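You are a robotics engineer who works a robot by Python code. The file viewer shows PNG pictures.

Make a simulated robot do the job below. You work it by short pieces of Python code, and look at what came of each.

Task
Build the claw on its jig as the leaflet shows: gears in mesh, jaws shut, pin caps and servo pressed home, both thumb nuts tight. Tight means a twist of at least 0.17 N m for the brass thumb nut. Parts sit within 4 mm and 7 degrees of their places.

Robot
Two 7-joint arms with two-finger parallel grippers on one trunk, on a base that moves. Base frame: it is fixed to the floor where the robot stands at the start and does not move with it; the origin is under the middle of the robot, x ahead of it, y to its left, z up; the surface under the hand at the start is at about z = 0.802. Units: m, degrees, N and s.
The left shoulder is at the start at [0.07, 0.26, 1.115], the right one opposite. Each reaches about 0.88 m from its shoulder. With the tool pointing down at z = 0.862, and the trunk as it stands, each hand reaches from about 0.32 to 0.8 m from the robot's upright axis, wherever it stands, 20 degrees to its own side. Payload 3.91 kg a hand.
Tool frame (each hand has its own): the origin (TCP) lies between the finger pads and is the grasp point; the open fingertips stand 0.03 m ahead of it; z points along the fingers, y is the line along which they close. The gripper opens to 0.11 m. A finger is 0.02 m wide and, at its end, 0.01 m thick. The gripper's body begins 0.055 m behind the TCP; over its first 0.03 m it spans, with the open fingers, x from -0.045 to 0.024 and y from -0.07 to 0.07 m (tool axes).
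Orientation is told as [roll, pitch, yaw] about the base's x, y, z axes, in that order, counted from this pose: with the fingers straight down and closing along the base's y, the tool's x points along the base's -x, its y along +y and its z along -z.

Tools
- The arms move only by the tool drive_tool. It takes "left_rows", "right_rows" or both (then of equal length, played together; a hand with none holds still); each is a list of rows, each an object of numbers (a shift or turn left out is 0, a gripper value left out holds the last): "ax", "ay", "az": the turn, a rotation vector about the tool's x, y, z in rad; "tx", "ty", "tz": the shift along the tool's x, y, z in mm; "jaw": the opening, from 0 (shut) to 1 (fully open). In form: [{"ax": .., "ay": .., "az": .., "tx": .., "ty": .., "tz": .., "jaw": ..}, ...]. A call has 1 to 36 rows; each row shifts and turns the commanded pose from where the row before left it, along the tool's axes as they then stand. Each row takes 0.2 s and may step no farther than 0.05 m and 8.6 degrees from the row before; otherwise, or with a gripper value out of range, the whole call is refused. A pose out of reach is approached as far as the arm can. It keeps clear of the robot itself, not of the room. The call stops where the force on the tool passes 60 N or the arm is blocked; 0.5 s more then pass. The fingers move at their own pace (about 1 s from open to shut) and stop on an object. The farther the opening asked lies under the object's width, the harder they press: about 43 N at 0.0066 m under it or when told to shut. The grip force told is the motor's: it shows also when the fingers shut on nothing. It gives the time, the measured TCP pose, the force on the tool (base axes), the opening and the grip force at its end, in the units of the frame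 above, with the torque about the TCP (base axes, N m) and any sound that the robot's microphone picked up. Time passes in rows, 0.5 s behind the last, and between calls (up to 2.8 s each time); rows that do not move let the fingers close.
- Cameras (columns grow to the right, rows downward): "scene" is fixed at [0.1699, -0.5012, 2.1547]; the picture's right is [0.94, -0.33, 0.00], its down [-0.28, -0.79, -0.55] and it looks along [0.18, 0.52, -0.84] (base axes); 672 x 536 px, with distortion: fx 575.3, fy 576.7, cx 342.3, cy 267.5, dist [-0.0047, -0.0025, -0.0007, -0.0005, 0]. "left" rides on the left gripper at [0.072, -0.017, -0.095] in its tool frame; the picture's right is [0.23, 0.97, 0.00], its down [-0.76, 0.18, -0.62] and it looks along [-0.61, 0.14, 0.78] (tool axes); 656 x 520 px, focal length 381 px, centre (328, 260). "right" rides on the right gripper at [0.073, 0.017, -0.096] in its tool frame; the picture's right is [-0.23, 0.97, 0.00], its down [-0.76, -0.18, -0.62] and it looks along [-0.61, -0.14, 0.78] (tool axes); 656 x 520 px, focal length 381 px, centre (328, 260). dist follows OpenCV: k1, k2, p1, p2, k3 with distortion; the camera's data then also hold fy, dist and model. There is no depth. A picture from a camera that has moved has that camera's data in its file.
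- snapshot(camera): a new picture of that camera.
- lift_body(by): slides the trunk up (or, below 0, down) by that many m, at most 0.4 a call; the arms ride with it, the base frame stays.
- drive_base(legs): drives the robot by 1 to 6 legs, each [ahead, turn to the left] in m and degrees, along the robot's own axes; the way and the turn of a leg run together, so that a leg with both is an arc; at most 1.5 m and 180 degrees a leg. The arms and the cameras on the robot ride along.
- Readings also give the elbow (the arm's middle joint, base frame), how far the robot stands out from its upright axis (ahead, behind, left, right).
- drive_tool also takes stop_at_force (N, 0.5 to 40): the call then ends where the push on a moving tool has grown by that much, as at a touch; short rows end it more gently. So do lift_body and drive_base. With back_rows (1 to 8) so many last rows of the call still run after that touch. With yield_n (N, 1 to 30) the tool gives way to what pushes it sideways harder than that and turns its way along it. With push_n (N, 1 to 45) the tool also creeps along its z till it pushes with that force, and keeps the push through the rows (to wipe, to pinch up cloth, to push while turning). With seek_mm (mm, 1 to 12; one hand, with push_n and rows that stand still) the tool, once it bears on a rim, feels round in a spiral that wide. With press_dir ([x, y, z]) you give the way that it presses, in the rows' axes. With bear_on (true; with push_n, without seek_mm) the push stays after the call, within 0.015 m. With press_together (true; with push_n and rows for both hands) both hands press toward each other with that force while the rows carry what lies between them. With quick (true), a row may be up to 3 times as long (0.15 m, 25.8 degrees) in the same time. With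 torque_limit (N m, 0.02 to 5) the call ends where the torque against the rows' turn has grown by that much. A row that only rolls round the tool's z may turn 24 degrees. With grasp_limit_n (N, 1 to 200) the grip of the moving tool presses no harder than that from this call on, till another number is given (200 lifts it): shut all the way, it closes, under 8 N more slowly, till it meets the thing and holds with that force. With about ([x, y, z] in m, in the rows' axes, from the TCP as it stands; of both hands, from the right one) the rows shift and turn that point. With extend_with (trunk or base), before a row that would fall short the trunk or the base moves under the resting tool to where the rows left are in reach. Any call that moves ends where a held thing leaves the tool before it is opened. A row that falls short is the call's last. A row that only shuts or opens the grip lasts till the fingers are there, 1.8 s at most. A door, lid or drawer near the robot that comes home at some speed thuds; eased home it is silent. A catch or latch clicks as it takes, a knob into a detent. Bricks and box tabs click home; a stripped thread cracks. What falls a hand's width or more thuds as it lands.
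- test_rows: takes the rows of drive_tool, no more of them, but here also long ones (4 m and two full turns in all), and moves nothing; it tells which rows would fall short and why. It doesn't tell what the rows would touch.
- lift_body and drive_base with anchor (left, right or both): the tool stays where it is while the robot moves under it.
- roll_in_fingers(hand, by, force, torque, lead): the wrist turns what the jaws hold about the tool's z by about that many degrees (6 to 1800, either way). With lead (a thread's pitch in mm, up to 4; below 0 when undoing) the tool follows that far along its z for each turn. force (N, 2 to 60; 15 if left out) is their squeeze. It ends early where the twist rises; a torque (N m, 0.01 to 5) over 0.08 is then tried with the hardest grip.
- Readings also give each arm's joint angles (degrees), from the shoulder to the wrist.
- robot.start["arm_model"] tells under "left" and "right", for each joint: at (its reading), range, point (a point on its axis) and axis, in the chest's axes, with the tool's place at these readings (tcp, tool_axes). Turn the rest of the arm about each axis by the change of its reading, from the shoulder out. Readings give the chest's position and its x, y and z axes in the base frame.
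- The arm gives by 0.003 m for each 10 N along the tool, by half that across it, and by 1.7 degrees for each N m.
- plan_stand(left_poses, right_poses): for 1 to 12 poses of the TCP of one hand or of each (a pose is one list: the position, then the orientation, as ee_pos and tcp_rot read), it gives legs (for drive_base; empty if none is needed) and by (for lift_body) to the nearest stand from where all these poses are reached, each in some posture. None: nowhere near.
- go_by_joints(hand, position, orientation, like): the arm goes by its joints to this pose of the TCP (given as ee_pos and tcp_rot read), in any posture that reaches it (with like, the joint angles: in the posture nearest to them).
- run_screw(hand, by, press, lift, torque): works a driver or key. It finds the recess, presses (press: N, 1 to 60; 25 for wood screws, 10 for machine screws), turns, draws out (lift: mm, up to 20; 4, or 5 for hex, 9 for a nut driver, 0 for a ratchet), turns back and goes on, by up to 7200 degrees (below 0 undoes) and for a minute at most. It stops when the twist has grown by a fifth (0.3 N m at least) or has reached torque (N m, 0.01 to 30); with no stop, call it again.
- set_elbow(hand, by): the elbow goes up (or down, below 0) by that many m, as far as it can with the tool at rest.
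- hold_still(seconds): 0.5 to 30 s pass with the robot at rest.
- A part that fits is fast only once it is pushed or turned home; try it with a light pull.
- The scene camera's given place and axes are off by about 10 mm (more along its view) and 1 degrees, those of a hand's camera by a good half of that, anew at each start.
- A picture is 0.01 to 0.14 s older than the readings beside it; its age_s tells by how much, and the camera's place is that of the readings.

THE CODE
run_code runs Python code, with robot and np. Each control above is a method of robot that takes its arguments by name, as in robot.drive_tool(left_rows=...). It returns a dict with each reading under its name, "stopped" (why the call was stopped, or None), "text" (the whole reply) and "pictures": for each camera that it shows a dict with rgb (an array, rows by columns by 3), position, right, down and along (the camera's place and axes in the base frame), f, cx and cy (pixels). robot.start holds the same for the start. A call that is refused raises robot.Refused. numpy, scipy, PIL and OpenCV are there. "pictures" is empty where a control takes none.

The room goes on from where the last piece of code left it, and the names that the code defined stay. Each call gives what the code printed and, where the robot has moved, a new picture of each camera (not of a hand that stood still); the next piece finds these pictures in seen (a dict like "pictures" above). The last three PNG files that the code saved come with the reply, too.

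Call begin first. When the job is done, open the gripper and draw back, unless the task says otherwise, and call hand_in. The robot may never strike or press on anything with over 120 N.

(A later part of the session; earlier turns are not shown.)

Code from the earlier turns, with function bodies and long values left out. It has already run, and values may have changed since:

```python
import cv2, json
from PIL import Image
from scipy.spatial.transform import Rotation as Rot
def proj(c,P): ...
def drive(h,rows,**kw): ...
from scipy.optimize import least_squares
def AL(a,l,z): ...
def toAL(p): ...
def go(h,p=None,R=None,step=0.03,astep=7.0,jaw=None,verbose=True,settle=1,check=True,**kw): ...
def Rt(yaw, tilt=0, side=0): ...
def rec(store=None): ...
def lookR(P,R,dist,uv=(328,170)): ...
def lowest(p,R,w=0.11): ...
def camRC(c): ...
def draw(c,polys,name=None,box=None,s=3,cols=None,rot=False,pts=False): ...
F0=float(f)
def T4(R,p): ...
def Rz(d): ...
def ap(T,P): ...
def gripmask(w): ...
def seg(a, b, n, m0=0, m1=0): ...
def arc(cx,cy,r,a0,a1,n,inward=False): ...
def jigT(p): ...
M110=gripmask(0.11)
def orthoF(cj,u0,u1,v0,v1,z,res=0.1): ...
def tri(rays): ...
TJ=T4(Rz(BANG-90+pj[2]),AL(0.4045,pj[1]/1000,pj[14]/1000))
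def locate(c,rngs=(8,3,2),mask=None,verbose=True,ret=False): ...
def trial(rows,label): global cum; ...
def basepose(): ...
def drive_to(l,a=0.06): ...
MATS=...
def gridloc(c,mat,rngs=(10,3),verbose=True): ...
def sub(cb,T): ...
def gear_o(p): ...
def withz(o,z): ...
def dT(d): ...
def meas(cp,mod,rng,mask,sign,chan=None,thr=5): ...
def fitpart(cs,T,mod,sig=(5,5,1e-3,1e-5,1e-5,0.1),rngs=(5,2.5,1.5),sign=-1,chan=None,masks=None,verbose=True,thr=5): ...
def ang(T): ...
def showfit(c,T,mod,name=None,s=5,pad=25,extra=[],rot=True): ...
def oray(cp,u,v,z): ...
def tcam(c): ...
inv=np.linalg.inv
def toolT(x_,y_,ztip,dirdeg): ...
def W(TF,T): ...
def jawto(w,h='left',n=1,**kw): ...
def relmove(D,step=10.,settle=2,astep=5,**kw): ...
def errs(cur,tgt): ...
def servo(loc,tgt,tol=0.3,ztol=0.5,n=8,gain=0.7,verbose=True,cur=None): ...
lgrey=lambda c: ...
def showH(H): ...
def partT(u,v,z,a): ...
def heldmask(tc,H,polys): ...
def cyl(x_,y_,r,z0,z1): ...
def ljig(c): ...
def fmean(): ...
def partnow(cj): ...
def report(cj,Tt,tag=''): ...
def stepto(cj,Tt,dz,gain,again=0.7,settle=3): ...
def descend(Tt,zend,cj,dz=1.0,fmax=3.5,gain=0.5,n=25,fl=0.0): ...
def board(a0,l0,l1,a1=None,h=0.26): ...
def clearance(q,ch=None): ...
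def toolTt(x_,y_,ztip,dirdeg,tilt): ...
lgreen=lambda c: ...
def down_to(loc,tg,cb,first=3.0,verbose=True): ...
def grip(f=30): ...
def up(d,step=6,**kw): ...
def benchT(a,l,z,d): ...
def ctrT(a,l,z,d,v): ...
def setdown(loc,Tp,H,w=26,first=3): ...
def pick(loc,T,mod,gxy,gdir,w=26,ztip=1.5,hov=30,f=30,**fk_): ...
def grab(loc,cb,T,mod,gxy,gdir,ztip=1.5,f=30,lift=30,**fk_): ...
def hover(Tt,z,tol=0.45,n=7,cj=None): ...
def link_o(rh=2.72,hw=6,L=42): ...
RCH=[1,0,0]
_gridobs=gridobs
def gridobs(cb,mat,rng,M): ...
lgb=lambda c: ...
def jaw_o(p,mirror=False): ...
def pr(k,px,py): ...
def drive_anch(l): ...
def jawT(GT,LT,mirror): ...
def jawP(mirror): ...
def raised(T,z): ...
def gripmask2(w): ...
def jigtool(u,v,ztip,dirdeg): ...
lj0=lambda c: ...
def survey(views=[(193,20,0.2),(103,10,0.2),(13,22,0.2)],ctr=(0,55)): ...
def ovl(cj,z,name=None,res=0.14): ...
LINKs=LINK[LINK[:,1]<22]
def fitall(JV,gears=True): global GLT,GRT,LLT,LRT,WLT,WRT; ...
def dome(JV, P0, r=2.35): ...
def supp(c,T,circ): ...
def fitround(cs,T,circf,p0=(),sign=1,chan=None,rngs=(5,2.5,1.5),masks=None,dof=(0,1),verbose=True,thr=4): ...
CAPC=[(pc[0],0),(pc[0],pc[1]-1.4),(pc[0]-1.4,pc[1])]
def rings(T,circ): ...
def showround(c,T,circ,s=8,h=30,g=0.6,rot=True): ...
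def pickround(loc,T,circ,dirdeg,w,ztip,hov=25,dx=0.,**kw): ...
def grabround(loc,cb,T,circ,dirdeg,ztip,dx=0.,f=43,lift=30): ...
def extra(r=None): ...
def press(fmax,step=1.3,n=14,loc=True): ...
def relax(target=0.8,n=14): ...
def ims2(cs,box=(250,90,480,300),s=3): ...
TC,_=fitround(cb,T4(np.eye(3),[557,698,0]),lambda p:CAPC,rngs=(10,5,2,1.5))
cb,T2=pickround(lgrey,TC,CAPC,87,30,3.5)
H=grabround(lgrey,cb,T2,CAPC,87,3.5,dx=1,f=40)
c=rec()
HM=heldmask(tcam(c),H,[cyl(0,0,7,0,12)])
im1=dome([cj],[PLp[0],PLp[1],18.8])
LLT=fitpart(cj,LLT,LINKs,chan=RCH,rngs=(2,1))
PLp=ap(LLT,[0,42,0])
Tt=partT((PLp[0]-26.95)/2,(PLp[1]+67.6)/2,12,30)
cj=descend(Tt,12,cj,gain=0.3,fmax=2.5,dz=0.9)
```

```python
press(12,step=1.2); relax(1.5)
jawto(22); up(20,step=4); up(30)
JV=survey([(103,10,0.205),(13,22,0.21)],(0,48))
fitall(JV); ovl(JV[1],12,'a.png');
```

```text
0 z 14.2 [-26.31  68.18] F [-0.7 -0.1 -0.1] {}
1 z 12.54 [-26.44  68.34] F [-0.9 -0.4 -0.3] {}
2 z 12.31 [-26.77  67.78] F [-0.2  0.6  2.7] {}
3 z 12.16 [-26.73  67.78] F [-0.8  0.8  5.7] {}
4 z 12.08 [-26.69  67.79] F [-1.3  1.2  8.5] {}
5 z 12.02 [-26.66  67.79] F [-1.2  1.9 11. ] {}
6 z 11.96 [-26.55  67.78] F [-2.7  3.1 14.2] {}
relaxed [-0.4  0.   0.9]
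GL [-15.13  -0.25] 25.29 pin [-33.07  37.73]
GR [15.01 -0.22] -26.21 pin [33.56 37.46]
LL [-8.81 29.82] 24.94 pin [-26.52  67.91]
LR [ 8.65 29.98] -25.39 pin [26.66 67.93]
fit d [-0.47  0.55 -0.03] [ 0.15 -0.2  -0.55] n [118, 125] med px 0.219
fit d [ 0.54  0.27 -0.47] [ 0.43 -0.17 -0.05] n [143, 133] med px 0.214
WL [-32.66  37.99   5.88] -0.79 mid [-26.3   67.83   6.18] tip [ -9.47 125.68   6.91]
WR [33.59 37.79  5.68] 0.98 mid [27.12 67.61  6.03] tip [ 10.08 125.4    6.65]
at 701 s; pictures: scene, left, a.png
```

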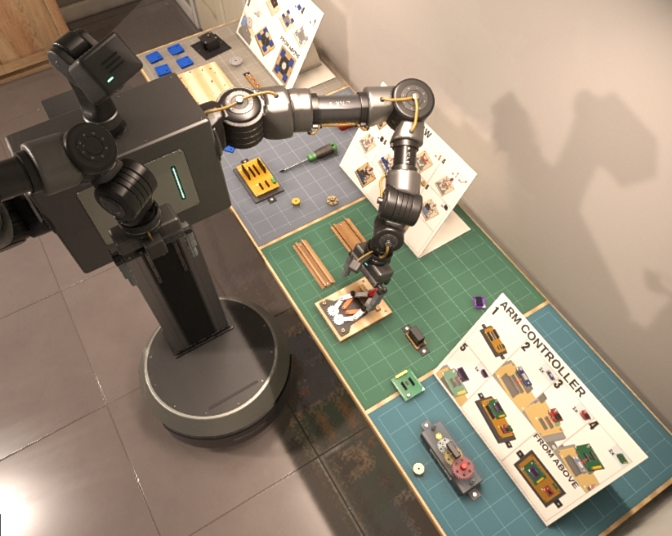

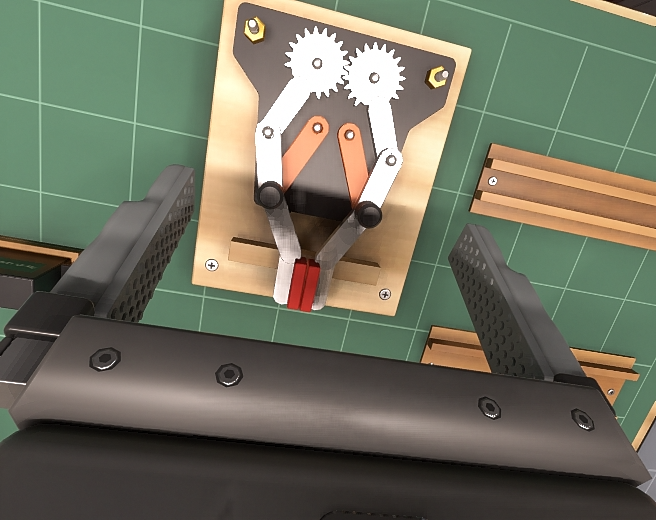

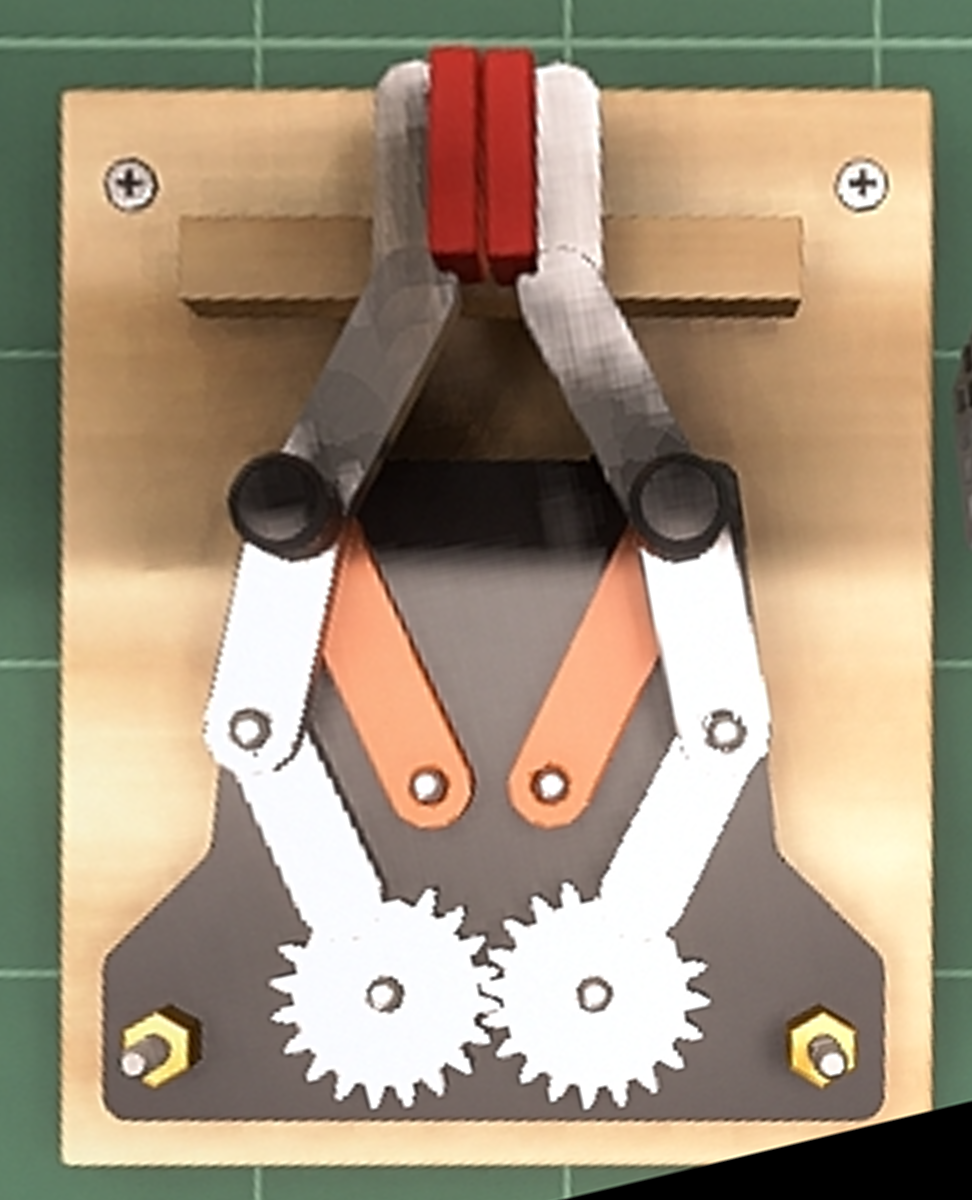

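```python
def shutjaws(dirdeg=90,f=6):
    go('left',*W(TJ,jigtool(0,113,40,dirdeg)),jaw=42/110,settle=5,verbose=False); jawto(42)
    cj=lj0(rec()); cj=down_to(lj0,jigtool(0,113,8.5,dirdeg),cj)
    r=drive('left',[dict(jaw=0),{},{},{}],grasp_limit_n=f); print('shut',r['left_width'],r['left_finger_force'],fmean().round(1))
    jawto(42); up(20,step=4); up(25)
    cj=lj0(rec()); return cj
cj=shutjaws(); Image.fromarray(draw(cj,[],None,(240,40,440,260),4,rot=True)).save('a.png')
go('left',AL(0.47,0.10,0.95),Rt(60,0),verbose=False,jaw=1)
drive_to(1.2,0.088)
go('left',AL(0.42,0.82,0.93),Rt(100,10),settle=3)
cb=gridloc(rec(),'grey'); Image.fromarray(orthoF(sub(cb,T4(Rz(-90),[0,0,0])),-950,-720,320,520,4,0.25)).save('b.png'); BV=[cb]
```

```text
e [ 0.87 -0.16 -1.64] [-0.14 -0.07  0.2 ] [-0.38, -0.34, 0.08]
  e [-0.11 -0.43 -0.68] [ 0.13  0.38 -0.33] [0.24, 0.03, -0.23]
  e [ 0.88 -0.2  -0.24] [-0.11 -0.05  0.18] [0.24, 0.4, 0.06]
shut 0.0307 5.9 [-0.1 -0.1  0.4]
base [0.082 1.187 0.683] None
left [0.2256 0.8933 0.9306] [  0.3   9.8 100.1] F [1.2, -0.4, 0.6] T [0.03, 0.03, 0.02] w 0.1102 g 0.0 J [85.7, 56.5, -112.4, 134.4, -68.7, -28.9, -19.7]
grid corr [ 1.14 -1.26  0.34] [0.13 0.14 0.08] n 393 med 0.036
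at 725 s; pictures: scene, right, left, a.png, b.png
```

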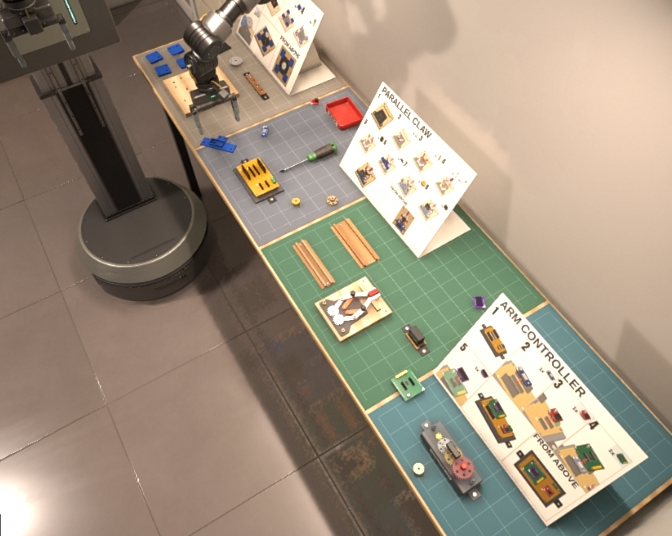

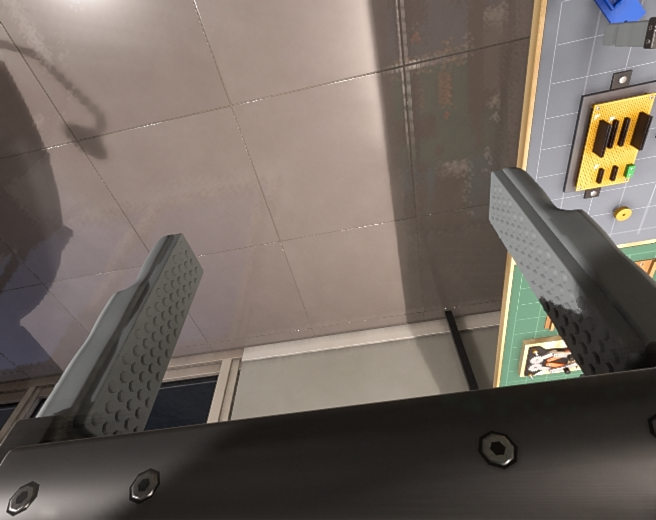

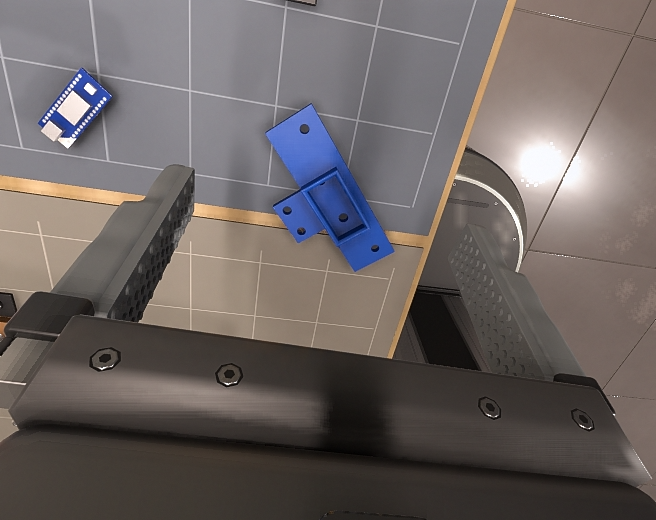

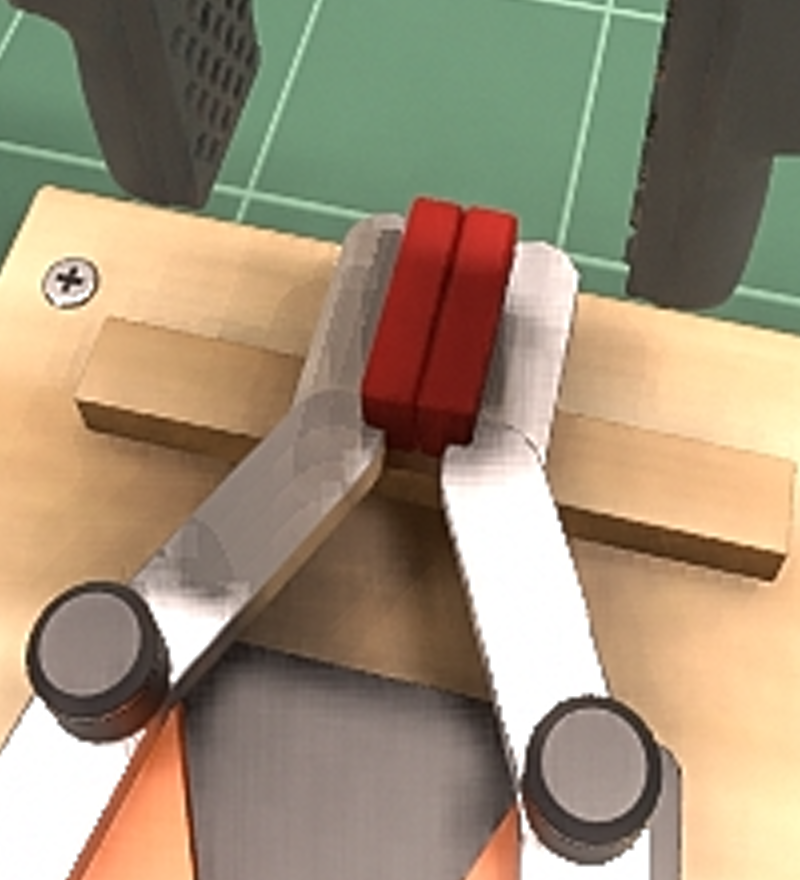

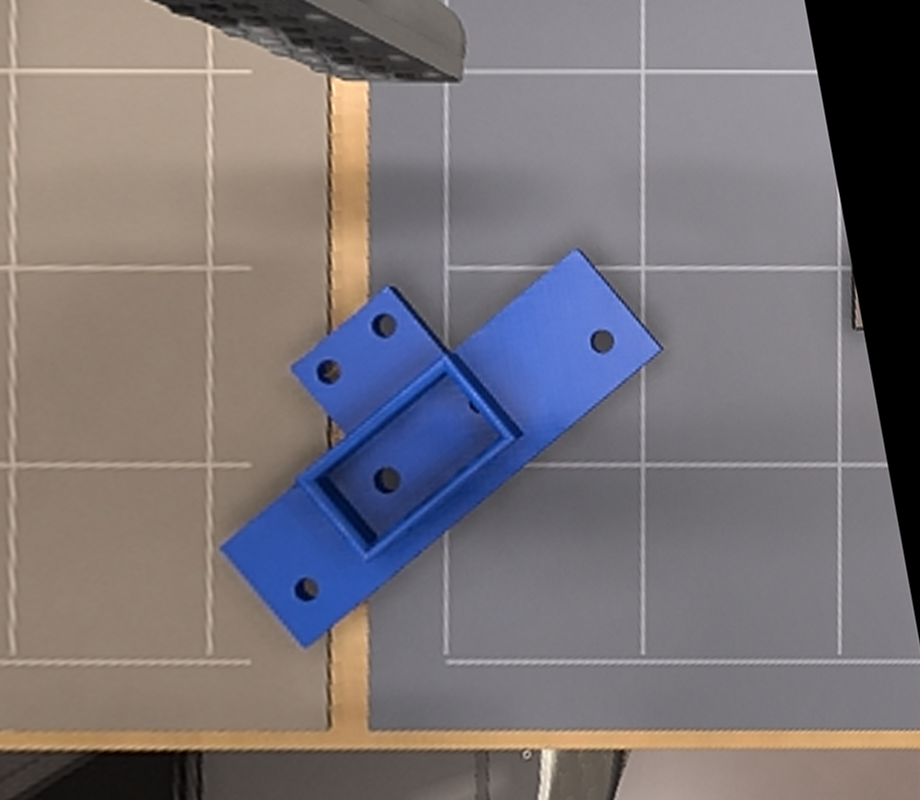

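```python
def fitmat(cb,name,ol,l0,l1):
    MATS[name]=dict(oa=353.3,ol=ol,l0=l0,l1=l1); ob=_gridobs(cb,name,10,gripmask(cb['w']))
    o=cb['position']; Rc,_=camRC(cb); d=(Rc@np.c_[(ob[:,6]-328)/F0,(ob[:,7]-260)/F0,np.ones(len(ob))].T).T; P=o+d*(-o[2]/d[:,2])[:,None]
    k0=ob[:,4]==1; da=np.median((P-ob[:,:3])[k0,0]); dl=np.median((P-ob[:,:3])[~k0,1]); print(name,da,dl,len(ob))
    MATS[name]=dict(oa=353.3,ol=ol+dl,l0=l0+dl,l1=l1+dl)
fitmat(cb,'beige',900,900,1300)
lgg=lambda c: gridloc(c,'grey+beige',verbose=False)
BV=[gridloc(cb['raw'],'grey+beige')]
for yaw,tilt,dist in [(143,0,0.2),(53,0,0.2),(53,25,0.2)]:
    R=Rt(yaw,tilt); p=lookR(AL(0.412,0.843,0.807),R,dist,(328,160)); print(lowest(p,R),toAL(p)); assert lowest(p,R)>0.84
    go('left',p,R,settle=3,verbose=False,step=0.02); BV.append(gridloc(rec(),'grey+beige'))
TB0=benchT(410,841.5,0,39.9)
Image.fromarray(np.vstack([orthoF(sub(c_,TB0),-66,66,-24,44,4,0.13) for c_ in BV[1:]])).save('a.png')
```

```text
beige -0.016635618205668834 0.1343490517658097 240
grid corr [ 1.05 -1.17  0.3 ] [0.1  0.11 0.08] n 632 med 0.041
0.8553599050022576 [0.4089 0.8433 0.8854]
grid corr [ 0.94 -1.72 -0.34] [0.   0.02 0.04] n 454 med 0.026
0.8553599050022576 [0.4123 0.8461 0.8854]
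grid corr [ 0.99 -0.35 -0.14] [0.06 0.07 0.11] n 516 med 0.064
0.8456572212272688 [0.4375 0.8673 0.8771]
grid corr [ 0.86 -1.67  0.21] [ 0.07 -0.02 -0.02] n 414 med 0.06
at 732 s; pictures: scene, left, a.png
```

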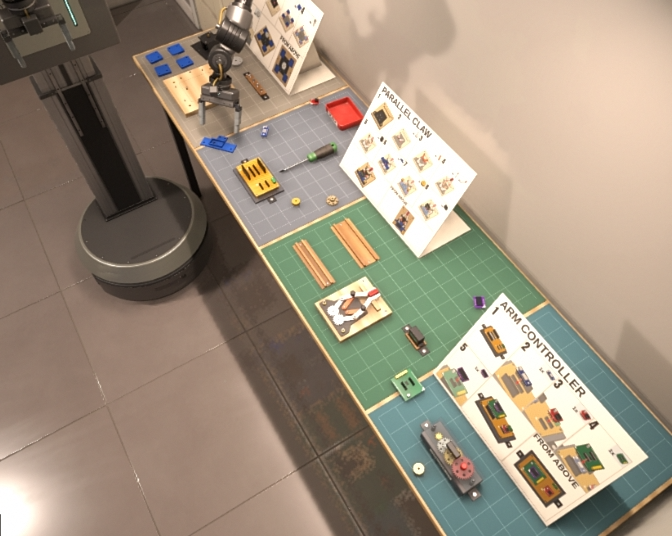

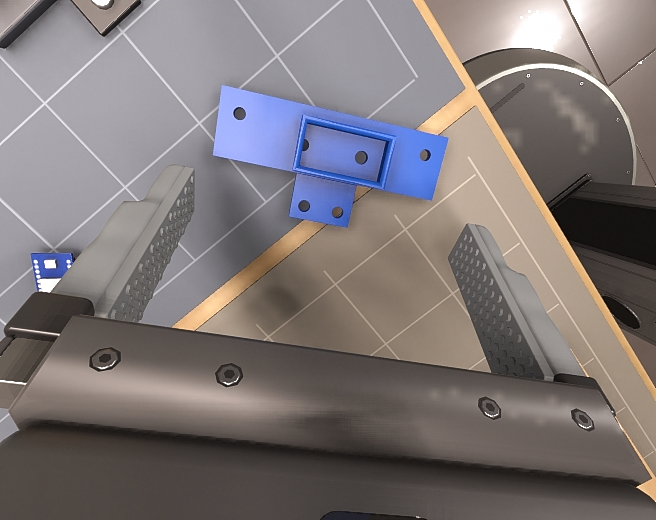

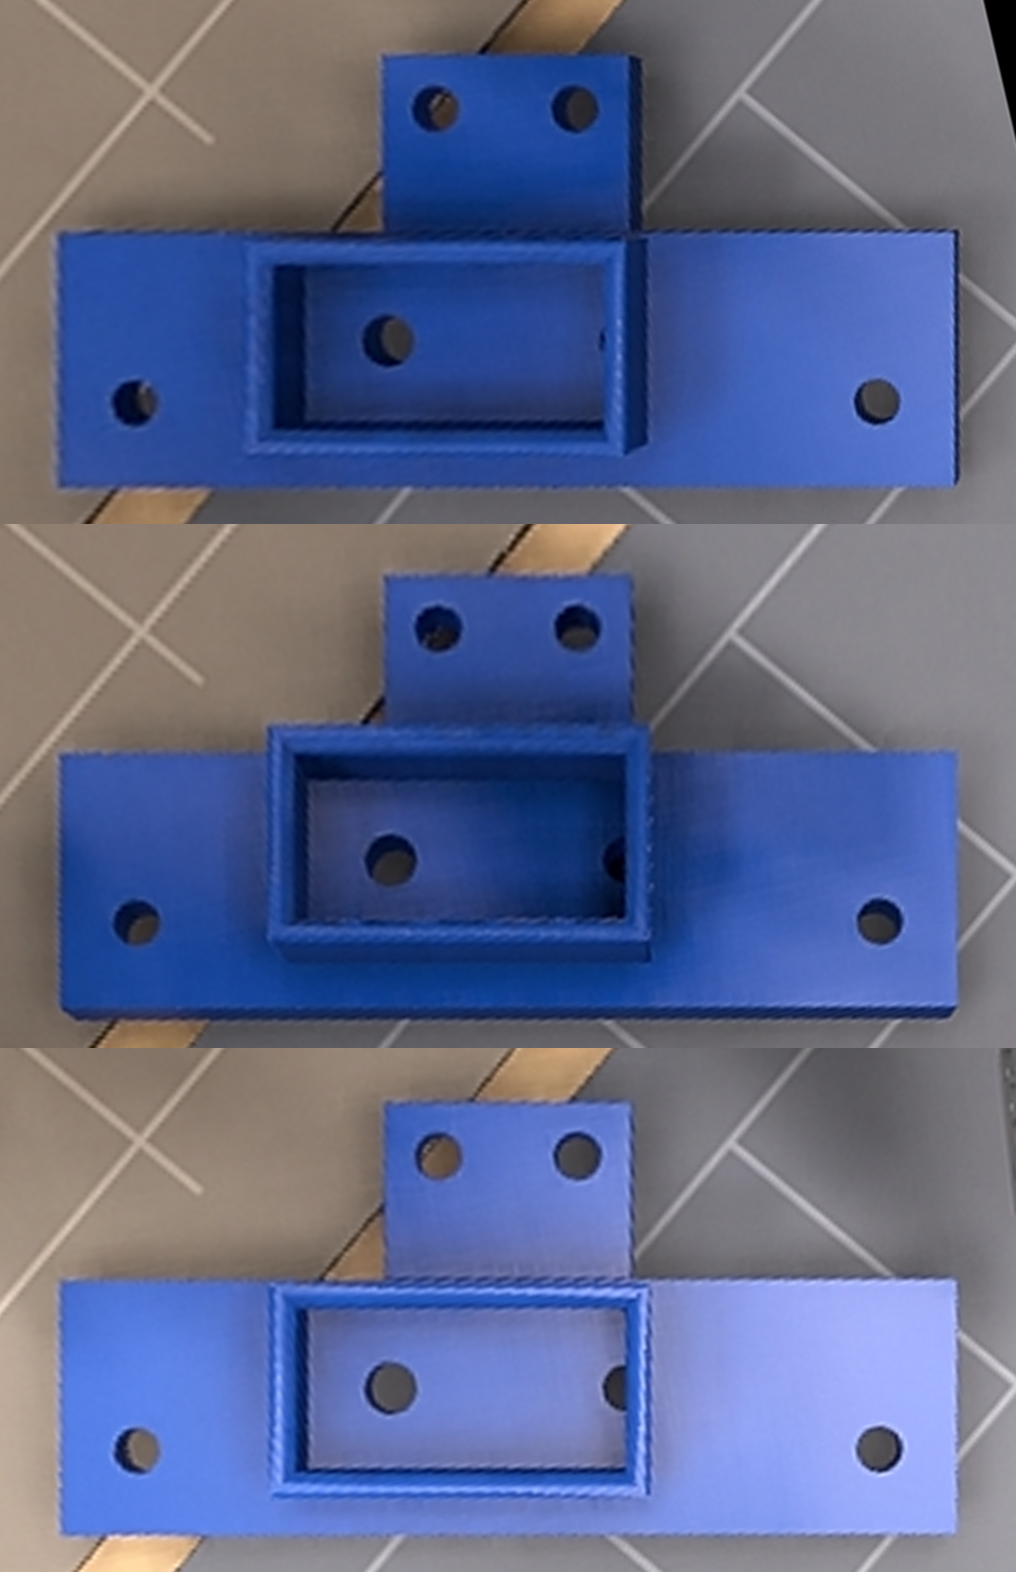

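```python
def cover_m(p):
    w,v0,v1,tw,tv,rs,su,sv,rl,lu,lv,rg,t=p
    O=[seg((-w,v0),(w,v0),50,2,2),seg((w,v0),(w,v1),16,2,2),seg((w,v1),(23,v1),16,2,2),seg((tw,19),(tw,tv),10,1,1),seg((tw,tv),(-tw,tv),16,2,2),seg((-tw,tv),(-tw,19),10,1,1),seg((-34,v1),(-w,v1),12,2,2),seg((-w,v1),(-w,v0),16,2,2)]
    O+=[arc(s*su,sv,rs,0,345,24,True) for s in(-1,1)]+[arc(s*lu,lv,rl,0,345,24,True) for s in(-1,1)]+[arc(-15,0,rg,0,345,24,True)]
    return withz(np.vstack(O),t)
pcv=np.array([58,-19,14,16,37,2.9,48,-8,3,9,30,3.3,3.4]); BCH=[-0.3,0,1]
TCV=fitpart(BV,TB0,cover_m(pcv),chan=BCH,rngs=(4,2))
for rng in (2,1.2,1):
    OBS=[meas(sub(c_,TCV),cover_m(pcv),rng,M110,-1,BCH) for c_ in BV]
    def rg_(v):
        Tp=TCV@T4(Rz(v[2]),[v[0],v[1],0]); P=ap(Tp,cover_m(v[3:])[:,:3])
        return np.r_[np.concatenate([((proj(c_,P)-q)*n).sum(1)[ok] for c_,(q,n,ok) in zip(BV,OBS)]),(v[10]+8)*30]
    s=least_squares(rg_,np.r_[0,0,0,pcv],loss='cauchy',f_scale=0.3); pcv=s.x[3:]; TCV=TCV@T4(Rz(s.x[2]),[s.x[0],s.x[1],0]); print(s.x.round(2),np.median(np.abs(s.fun)))
COVER=cover_m(pcv); print(TCV[:3,3],ang(TCV)+90)
def pr(k,px,py): return oray(sub(BV[k+1],TB0),-66+px*.13,44-(py-524*k)*.13,4)
for pk in [[(0,247,240),(1,268,725),(2,271,1286)],[(0,626,240),(1,649,725),(2,649,1286)],[(0,247,452),(1,268,941),(2,271,1497)],[(0,624,452),(1,649,941),(2,649,1497)]]:
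    P,e=tri([pr(*q) for q in pk]); print(ap(inv(TCV)@TB0,P).round(2),e)
for z in (10,):
    Image.fromarray(np.vstack([orthoF(sub(c_,TCV),-35,25,-18,18,z,0.08) for c_ in BV[1:]])).save('a.png')
```

```text
fit d [ 0.1  -0.15  1.62] [-0.    0.    0.12] n [266, 266, 266, 266] med px 0.127
[ -0.02   0.03  -0.01  58.06 -19.02  13.98  15.95  36.91   2.89  48.03  -8.     2.94   9.01  29.97   3.27   3.37] 0.10780900191612328
[  0.     0.     0.    58.06 -19.02  13.98  15.95  36.91   2.89  48.03  -8.     2.94   9.01  29.97   3.27   3.37] 0.10900852507074042
[  0.    -0.    -0.    58.06 -19.02  13.98  15.95  36.91   2.89  48.03  -8.     2.94   9.01  29.97   3.27   3.37] 0.10914148422308138
[409.9636 841.3548   1.6166] 40.00759578903949
[-28.56  13.23  11.04] [0.22, 0.2, 0.27]
[18.5  13.13 11.17] [0.19, 0.11, 0.27]
[-28.85 -13.15  10.43] [0.16, 0.09, 0.2]
[ 18.32 -13.24  10.77] [0.27, 0.12, 0.17]
at 732 s; pictures: a.png
```

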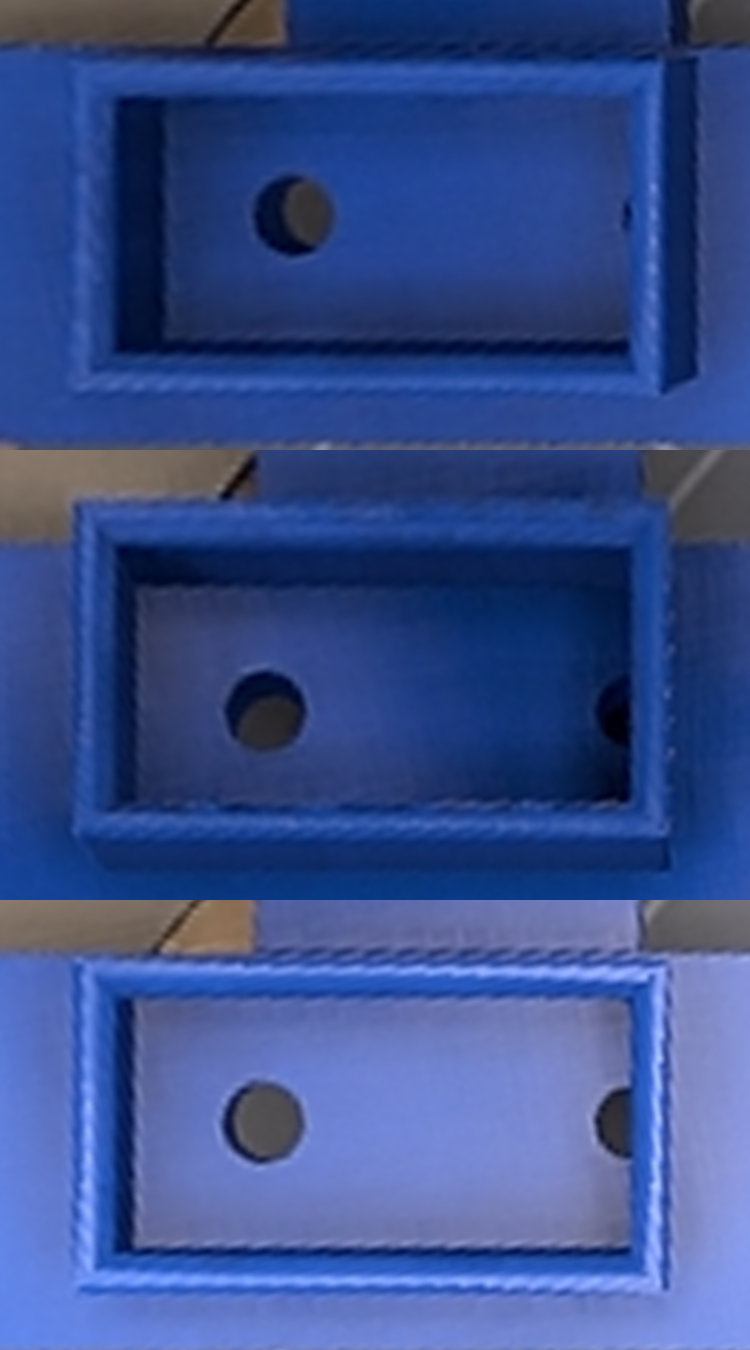

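```python
def fitpart(cs,T,mod,sig=(5,5,0,0,0,0.1),rngs=(5,2.5,1.5),sign=-1,chan=None,masks=None,verbose=True,thr=5):
    if isinstance(cs,dict): cs=[cs]
    masks=masks or [gripmask(c['w']) for c in cs]; sig=np.array(sig,float); d=np.zeros(6); free=sig>0
    def full(e): d=np.zeros(6); d[free]=e*sig[free]; return d
    for rng in rngs:
        OBS=[]
        for c,M in zip(cs,masks):
            cp=sub(c,T@dT(d)); m=mod(cp['position']) if callable(mod) else mod
            q,n,ok=meas(cp,m,rng,M,sign,chan,thr); OBS.append((m[ok,:3],q[ok],n[ok]))
        def rf(e):
            Tp=T@dT(full(e)); return np.r_[np.concatenate([((proj(c,ap(Tp,P))-q)*n).sum(1) for c,(P,q,n) in zip(cs,OBS)])/0.3,e*0.7]
        s=least_squares(rf,d[free]/sig[free],loss='cauchy',f_scale=max(1,rng*0.8)); d=full(s.x)
    if verbose: print('fit d',d[:3].round(2),np.degrees(d[3:]).round(2),'n',[len(o[0]) for o in OBS],'med px',round(np.median(np.abs(s.fun[:-free.sum()]))*0.3,3))
    return T@dT(d)
pcv[-1]=5.0; COVER=cover_m(pcv); TCV[2,3]=0; TCV[:3,:3]=Rz(ang(TCV))
TCV=fitpart(BV,TCV,COVER,chan=BCH,rngs=(2,1))
cb,TCV=pick(lgg,TCV,COVER,(-5.15,0),90,w=60,hov=35,chan=BCH,rngs=(3,1.5))
H=grab(lgg,cb,TCV,COVER,(-5.15,0),90,ztip=6.9,f=35,lift=40,chan=BCH,rngs=(3,1.5))
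```

```text
fit d [ 0. -0.  0.] [ 0.  0. -0.] n [266, 265, 265, 266] med px 0.111
fit d [ 0.01 -0.02  0.  ] [ 0.    0.   -0.01] n [247] med px 0.099
part [410.  841.3   0. ] 40.0
  e [ 0.3   0.07 -2.91] [-0.1   0.1  -0.16] [-0.25, -0.01, -0.11]
  e [-0.45 -0.63 -0.71] [-0.1   0.1  -0.18] [0.04, -0.08, -0.12]
  e [-0.25  0.47 -0.53] [ 0.34 -0.17  0.32] [0.12, 0.02, 0.02]
left [0.2064 0.9157 0.8393] [-0.3  0.4 52.5] F [-0.1, -0.1, 0.0] T [0.0, -0.01, -0.02] w 0.0459 g 32.9 J [74.9, 50.3, -116.0, 122.5, -61.3, -28.0, -73.9]
fit d [0.98 0.02 0.  ] [ 0.    0.   -0.25] n [222] med px 0.106
in tool [-0.45 -5.22 37.2 ] rot [-0.1  -0.38 -0.11]
fit d [0.01 0.07 0.  ] [ 0.    0.   -0.06] n [168] med px 0.216
in tool [-0.53 -5.23 37.19] rot [-0.1  -0.38 -0.05]
at 743 s; pictures: scene, left, a.png
```

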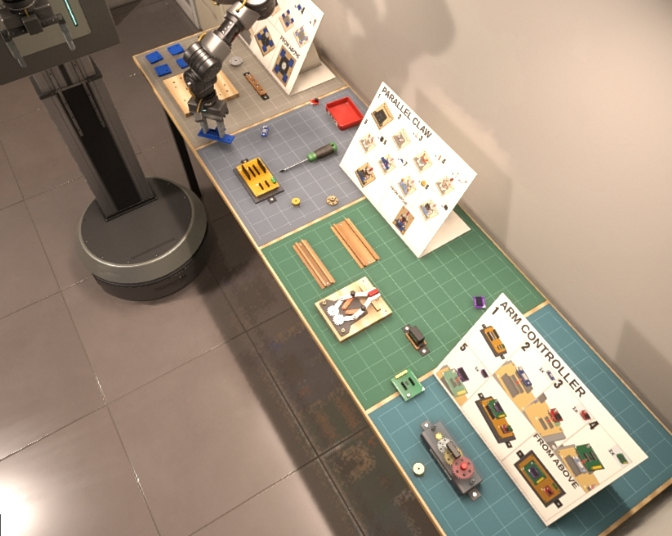

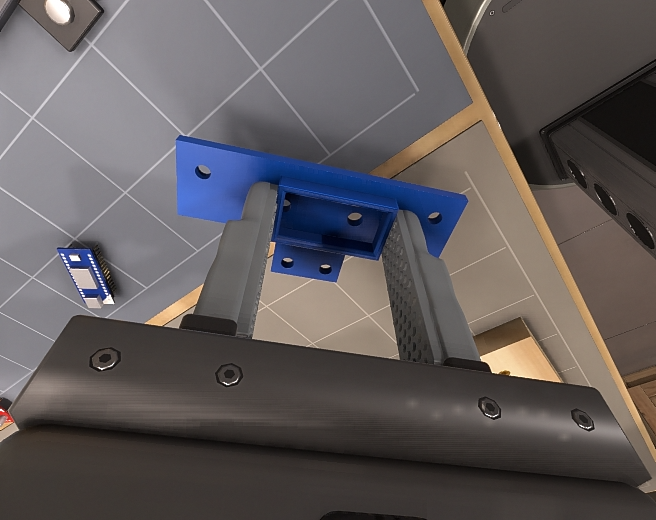

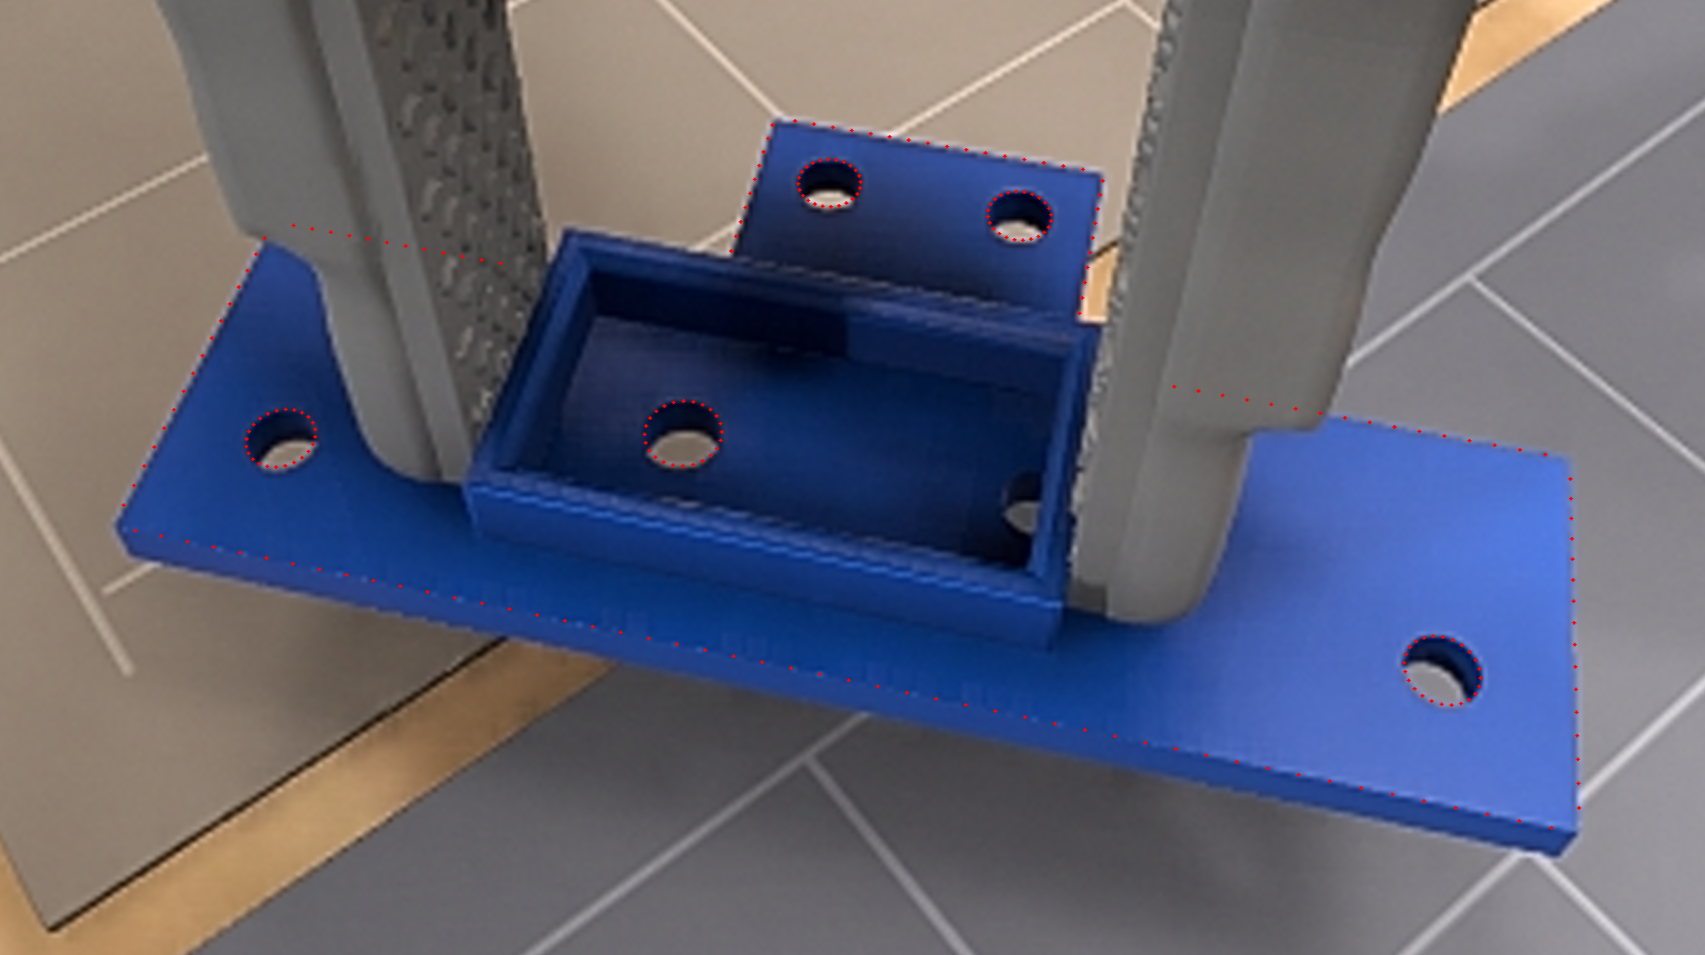

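```python
go('left',AL(0.42,0.81,0.96),Rt(30,0),verbose=False)
drive_to(0.47,0.088)
Tt=partT(0,0,6.3,0)
go('left',*W(TJ,raised(Tt,60)@inv(H)),settle=2,step=0.02,verbose=False)
go('left',*W(TJ,raised(Tt,36)@inv(H)),settle=3)
def box(u0,u1,v0,v1,z0,z1): return np.array([(u,v,z) for u in(u0,u1) for v in(v0,v1) for z in(z0,z1)],float)
c=rec(); HM=heldmask(tcam(c),H,[box(-58,58,-19,14,0,5),box(-16,16,0,37,0,5),box(-29,19,-14,14,0,13)]); cj=locate(c,mask=HM)
H1=fitpart(tcam(c),H,COVER,chan=BCH,rngs=(1.5,1)); showH(H1)
```

```text
base [0.088 0.466 0.183] None
left [0.3727 0.1842 0.8966] [-0.1 -0.1 12.9] F [0.6, 0.3, -0.4] T [-0.02, 0.01, 0.05] w 0.0459 g 33.4 J [85.3, 48.6, -116.6, 125.5, -66.4, -19.8, -106.8]
loc corr [-0.31  0.48 -0.27] [-0.02 -0.05  0.03] n 85 636 med 0.049
fit d [ 0.01 -0.05  0.  ] [0.   0.   0.03] n [181] med px 0.11
in tool [-0.48 -5.25 37.19] rot [-0.1  -0.38 -0.08]
at 750 s; pictures: scene, right, left
```

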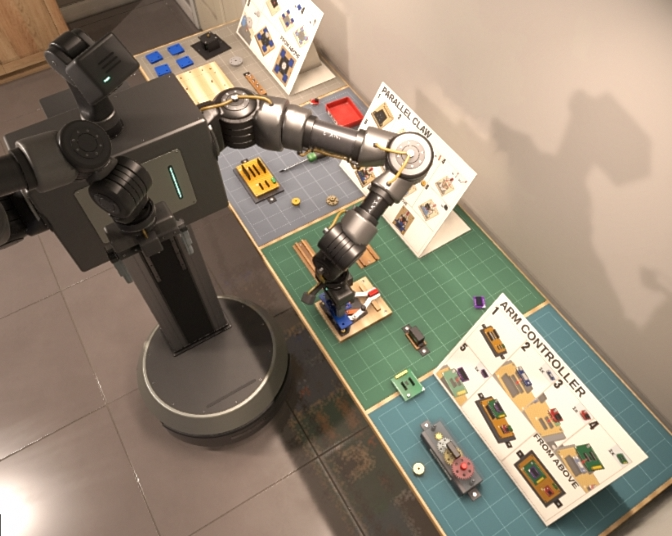

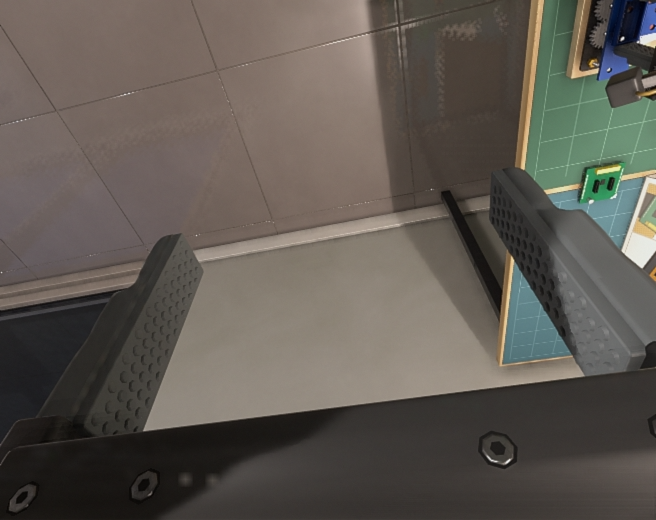

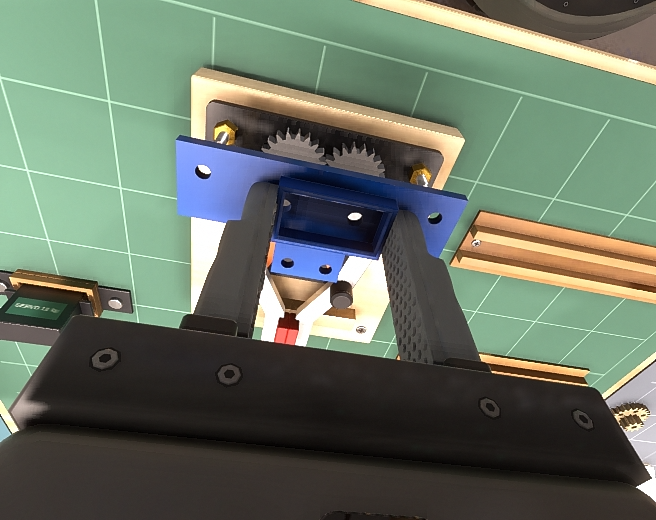

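```python
H=H1
cj=hover(Tt,17.8,cj=cj)
cj=descend(Tt,6.0,cj,gain=0.3,fmax=2.5)
Image.fromarray(draw(cj,[],None,(160,110,490,320),4,rot=True)).save('a.png')
```

```text
hover z 37.4 exy [-0.52 -0.25] ea [-0.39  0.06 -0.08] F [ 0.2 -0.1 -0.8] M [-0.02, 0.01, 0.05]
hover z 18.66 exy [-0.47 -1.18] ea [ 0.36  0.1  -0.05] F [ 0.2 -0.  -0.4] M [-0.02, 0.01, -0.03]
hover z 18.56 exy [ 0.05 -0.71] ea [-0.36 -0.08 -0.07] F [-0.1  0.2 -0.2] M [0.0, 0.02, -0.02]
hover z 18.27 exy [-0.18 -0.85] ea [-0.33 -0.07 -0.06] F [ 0.1  0.6 -0.5] M [-0.03, -0.01, 0.0]
hover z 17.88 exy [-0.28 -0.31] ea [ 0.37  0.06 -0.07] F [ 0.2  0.2 -0.3] M [0.01, 0.02, 0.03]
down z 16.28 exy [-1.28 -0.16] ea [-0.35 -0.12 -0.06] F [ 0.1  0.3 -0.4] M [-0.02, 0.01, 0.01]
down z 15.31 exy [-0.28  0.12] ea [0.38 0.06 0.41] F [-0.1 -0.  -0.3] M [-0.01, -0.01, -0.01]
down z 15.09 exy [-0.47 -0.05] ea [-0.05  0.31 -0.07] F [ 0.2 -0.1 -0.1] M [0.01, 0.02, -0.01]
down z 13.55 exy [ 0.13 -0.64] ea [-0.31 -0.13 -0.03] F [-0.1 -0.4  0.1] M [-0.01, 0.03, -0.04]
down z 12.82 exy [-0.32  0.33] ea [ 0.39  0.01 -0.04] F [-0.3  0.   0. ] M [0.0, 0.04, 0.03]
down z 11.42 exy [-0.28 -0.1 ] ea [-0.28 -0.15 -0.03] F [-0.   0.3 -0.4] M [0.01, 0.02, 0.01]
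down z 11.25 exy [-0.59 -0.02] ea [ 0.02  0.27 -0.02] F [-0.4  0.1 -0.2] M [0.02, -0.03, -0.01]
down z 9.84 exy [ 0.71 -0.56] ea [ 0.11 -0.09 -0.04] F [ 0.1  0.3 -0.5] M [0.02, -0.02, 0.02]
down z 9.13 exy [ 0.36 -0.57] ea [ 0.11 -0.08 -0.04] F [ 0.4  0.3 -0.2] M [0.0, 0.02, -0.01]
down z 7.84 exy [-0.08  0.63] ea [ 0.1  -0.07 -0.02] F [-0.   0.6 -0.3] M [-0.02, -0.02, -0.02]
down z 6.66 exy [ 0.01 -0.51] ea [ 0.15 -0.04 -0.04] F [-0.3 -0.7 -0.2] M [-0.03, 0.02, -0.01]
down z 6.66 exy [-0.13  0.47] ea [-0.29  0.04  0.06] F [0.  0.7 3. ] M [0.0, 0.05, 0.03]
force
at 766 s; pictures: scene, left, a.png
```

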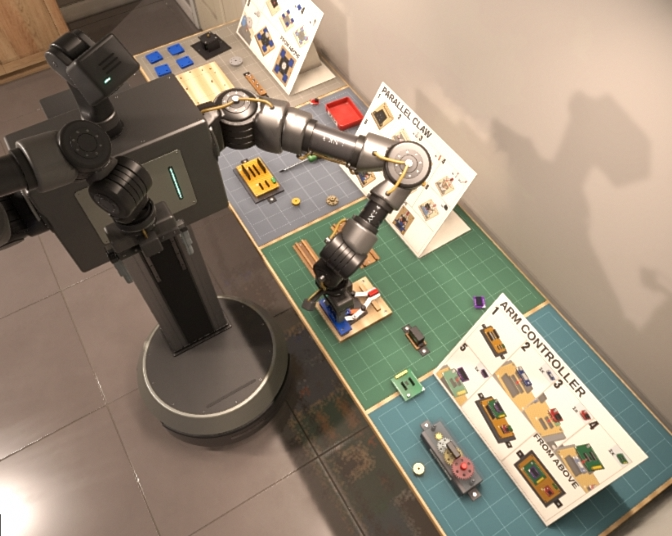

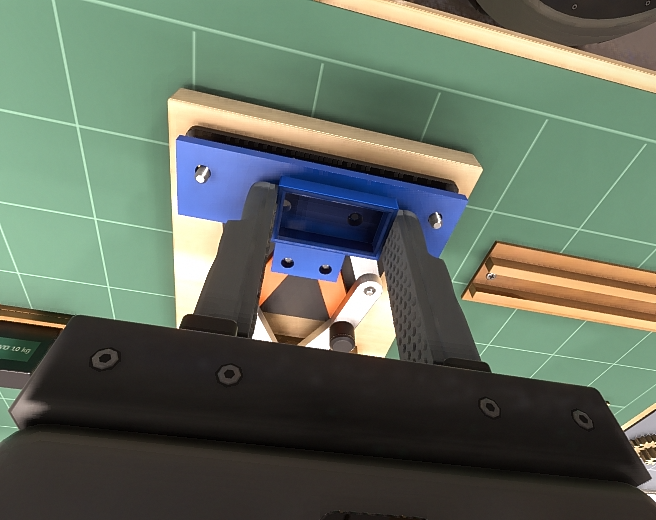

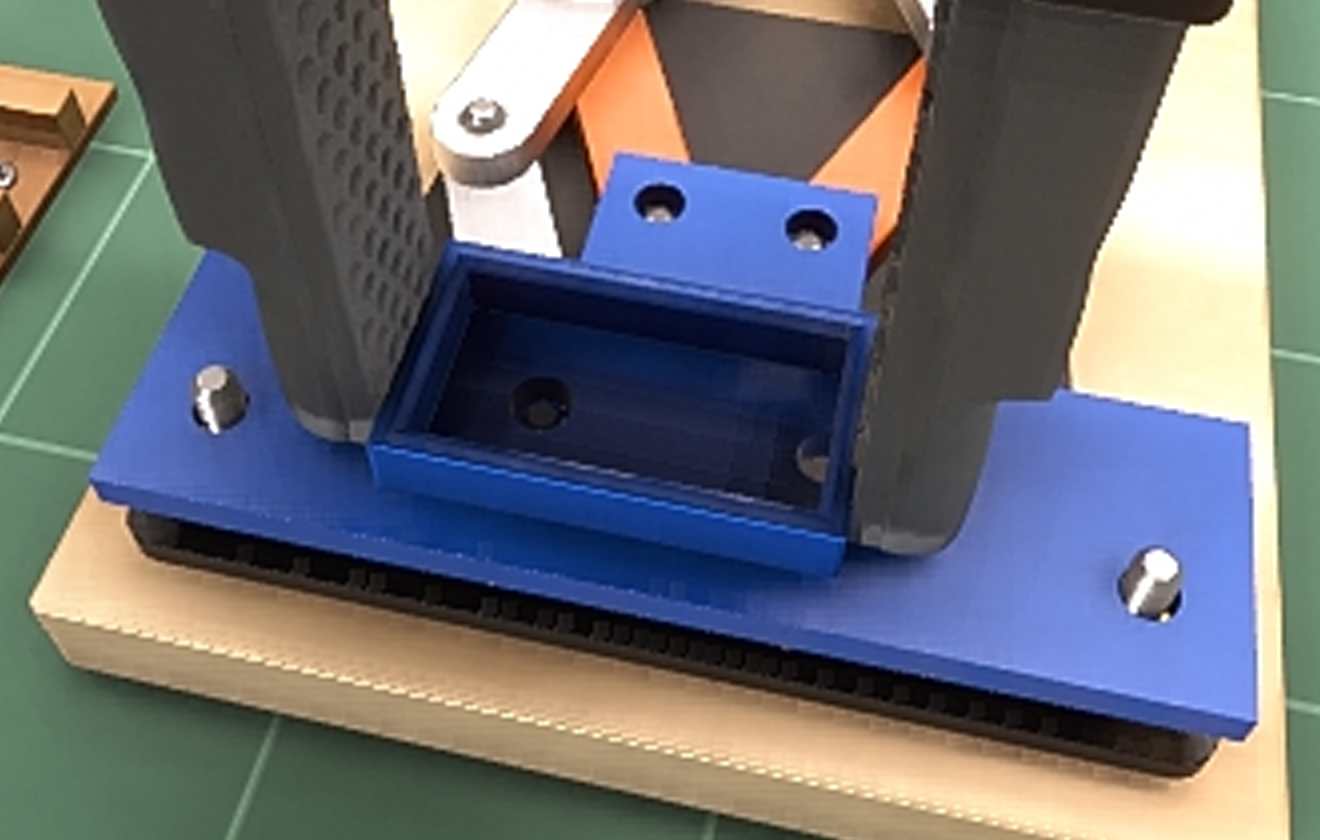

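```python
press(8,step=1.2); relax(1.5)
jawto(53); up(18,step=4); up(30)
JV=survey([(13,-15,0.205),(103,-10,0.21),(103,20,0.2),(193,5,0.2)],(0,10))
CVT=fitpart(JV,raised(Tt,6.5),COVER,chan=BCH,rngs=(3,1.5),sig=(2,2,1,.02,.02,.02)); print(CVT[:3,3],np.degrees(Rot.from_matrix(CVT[:3,:3]).as_rotvec()))
def dome(JV,P0,r=2.35):
    ims=[]
    for c_ in JV:
        im=orthoF(c_,P0[0]-8,P0[0]+8.01,P0[1]-8.01,P0[1]+8,P0[2],0.05)[:320,:320].copy(); cv2.circle(im,(160,160),int(r/0.05),(255,0,0),1); ims.append(im)
    return np.hstack(ims)
Image.fromarray(np.vstack([dome(JV,[-48,-8,16],1.5),dome(JV,[48,-8,16],1.5)])).save('a.png')
```

```text
0 z 6.63 [ 0.14 -0.47] F [0.  0.8 6. ] {}
1 z 6.62 [ 0.14 -0.47] F [-0.3  1.2  8.8] {}
relaxed [-0.4 -0.4  0.2]
fit d [ 0.24 -0.39  0.09] [-1.07  0.02 -0.04] n [249, 239, 261, 246] med px 0.277
[ 0.2364 -0.3935  6.5889] [-1.067   0.0159 -0.0387]
at 785 s; pictures: scene, left, a.png
```

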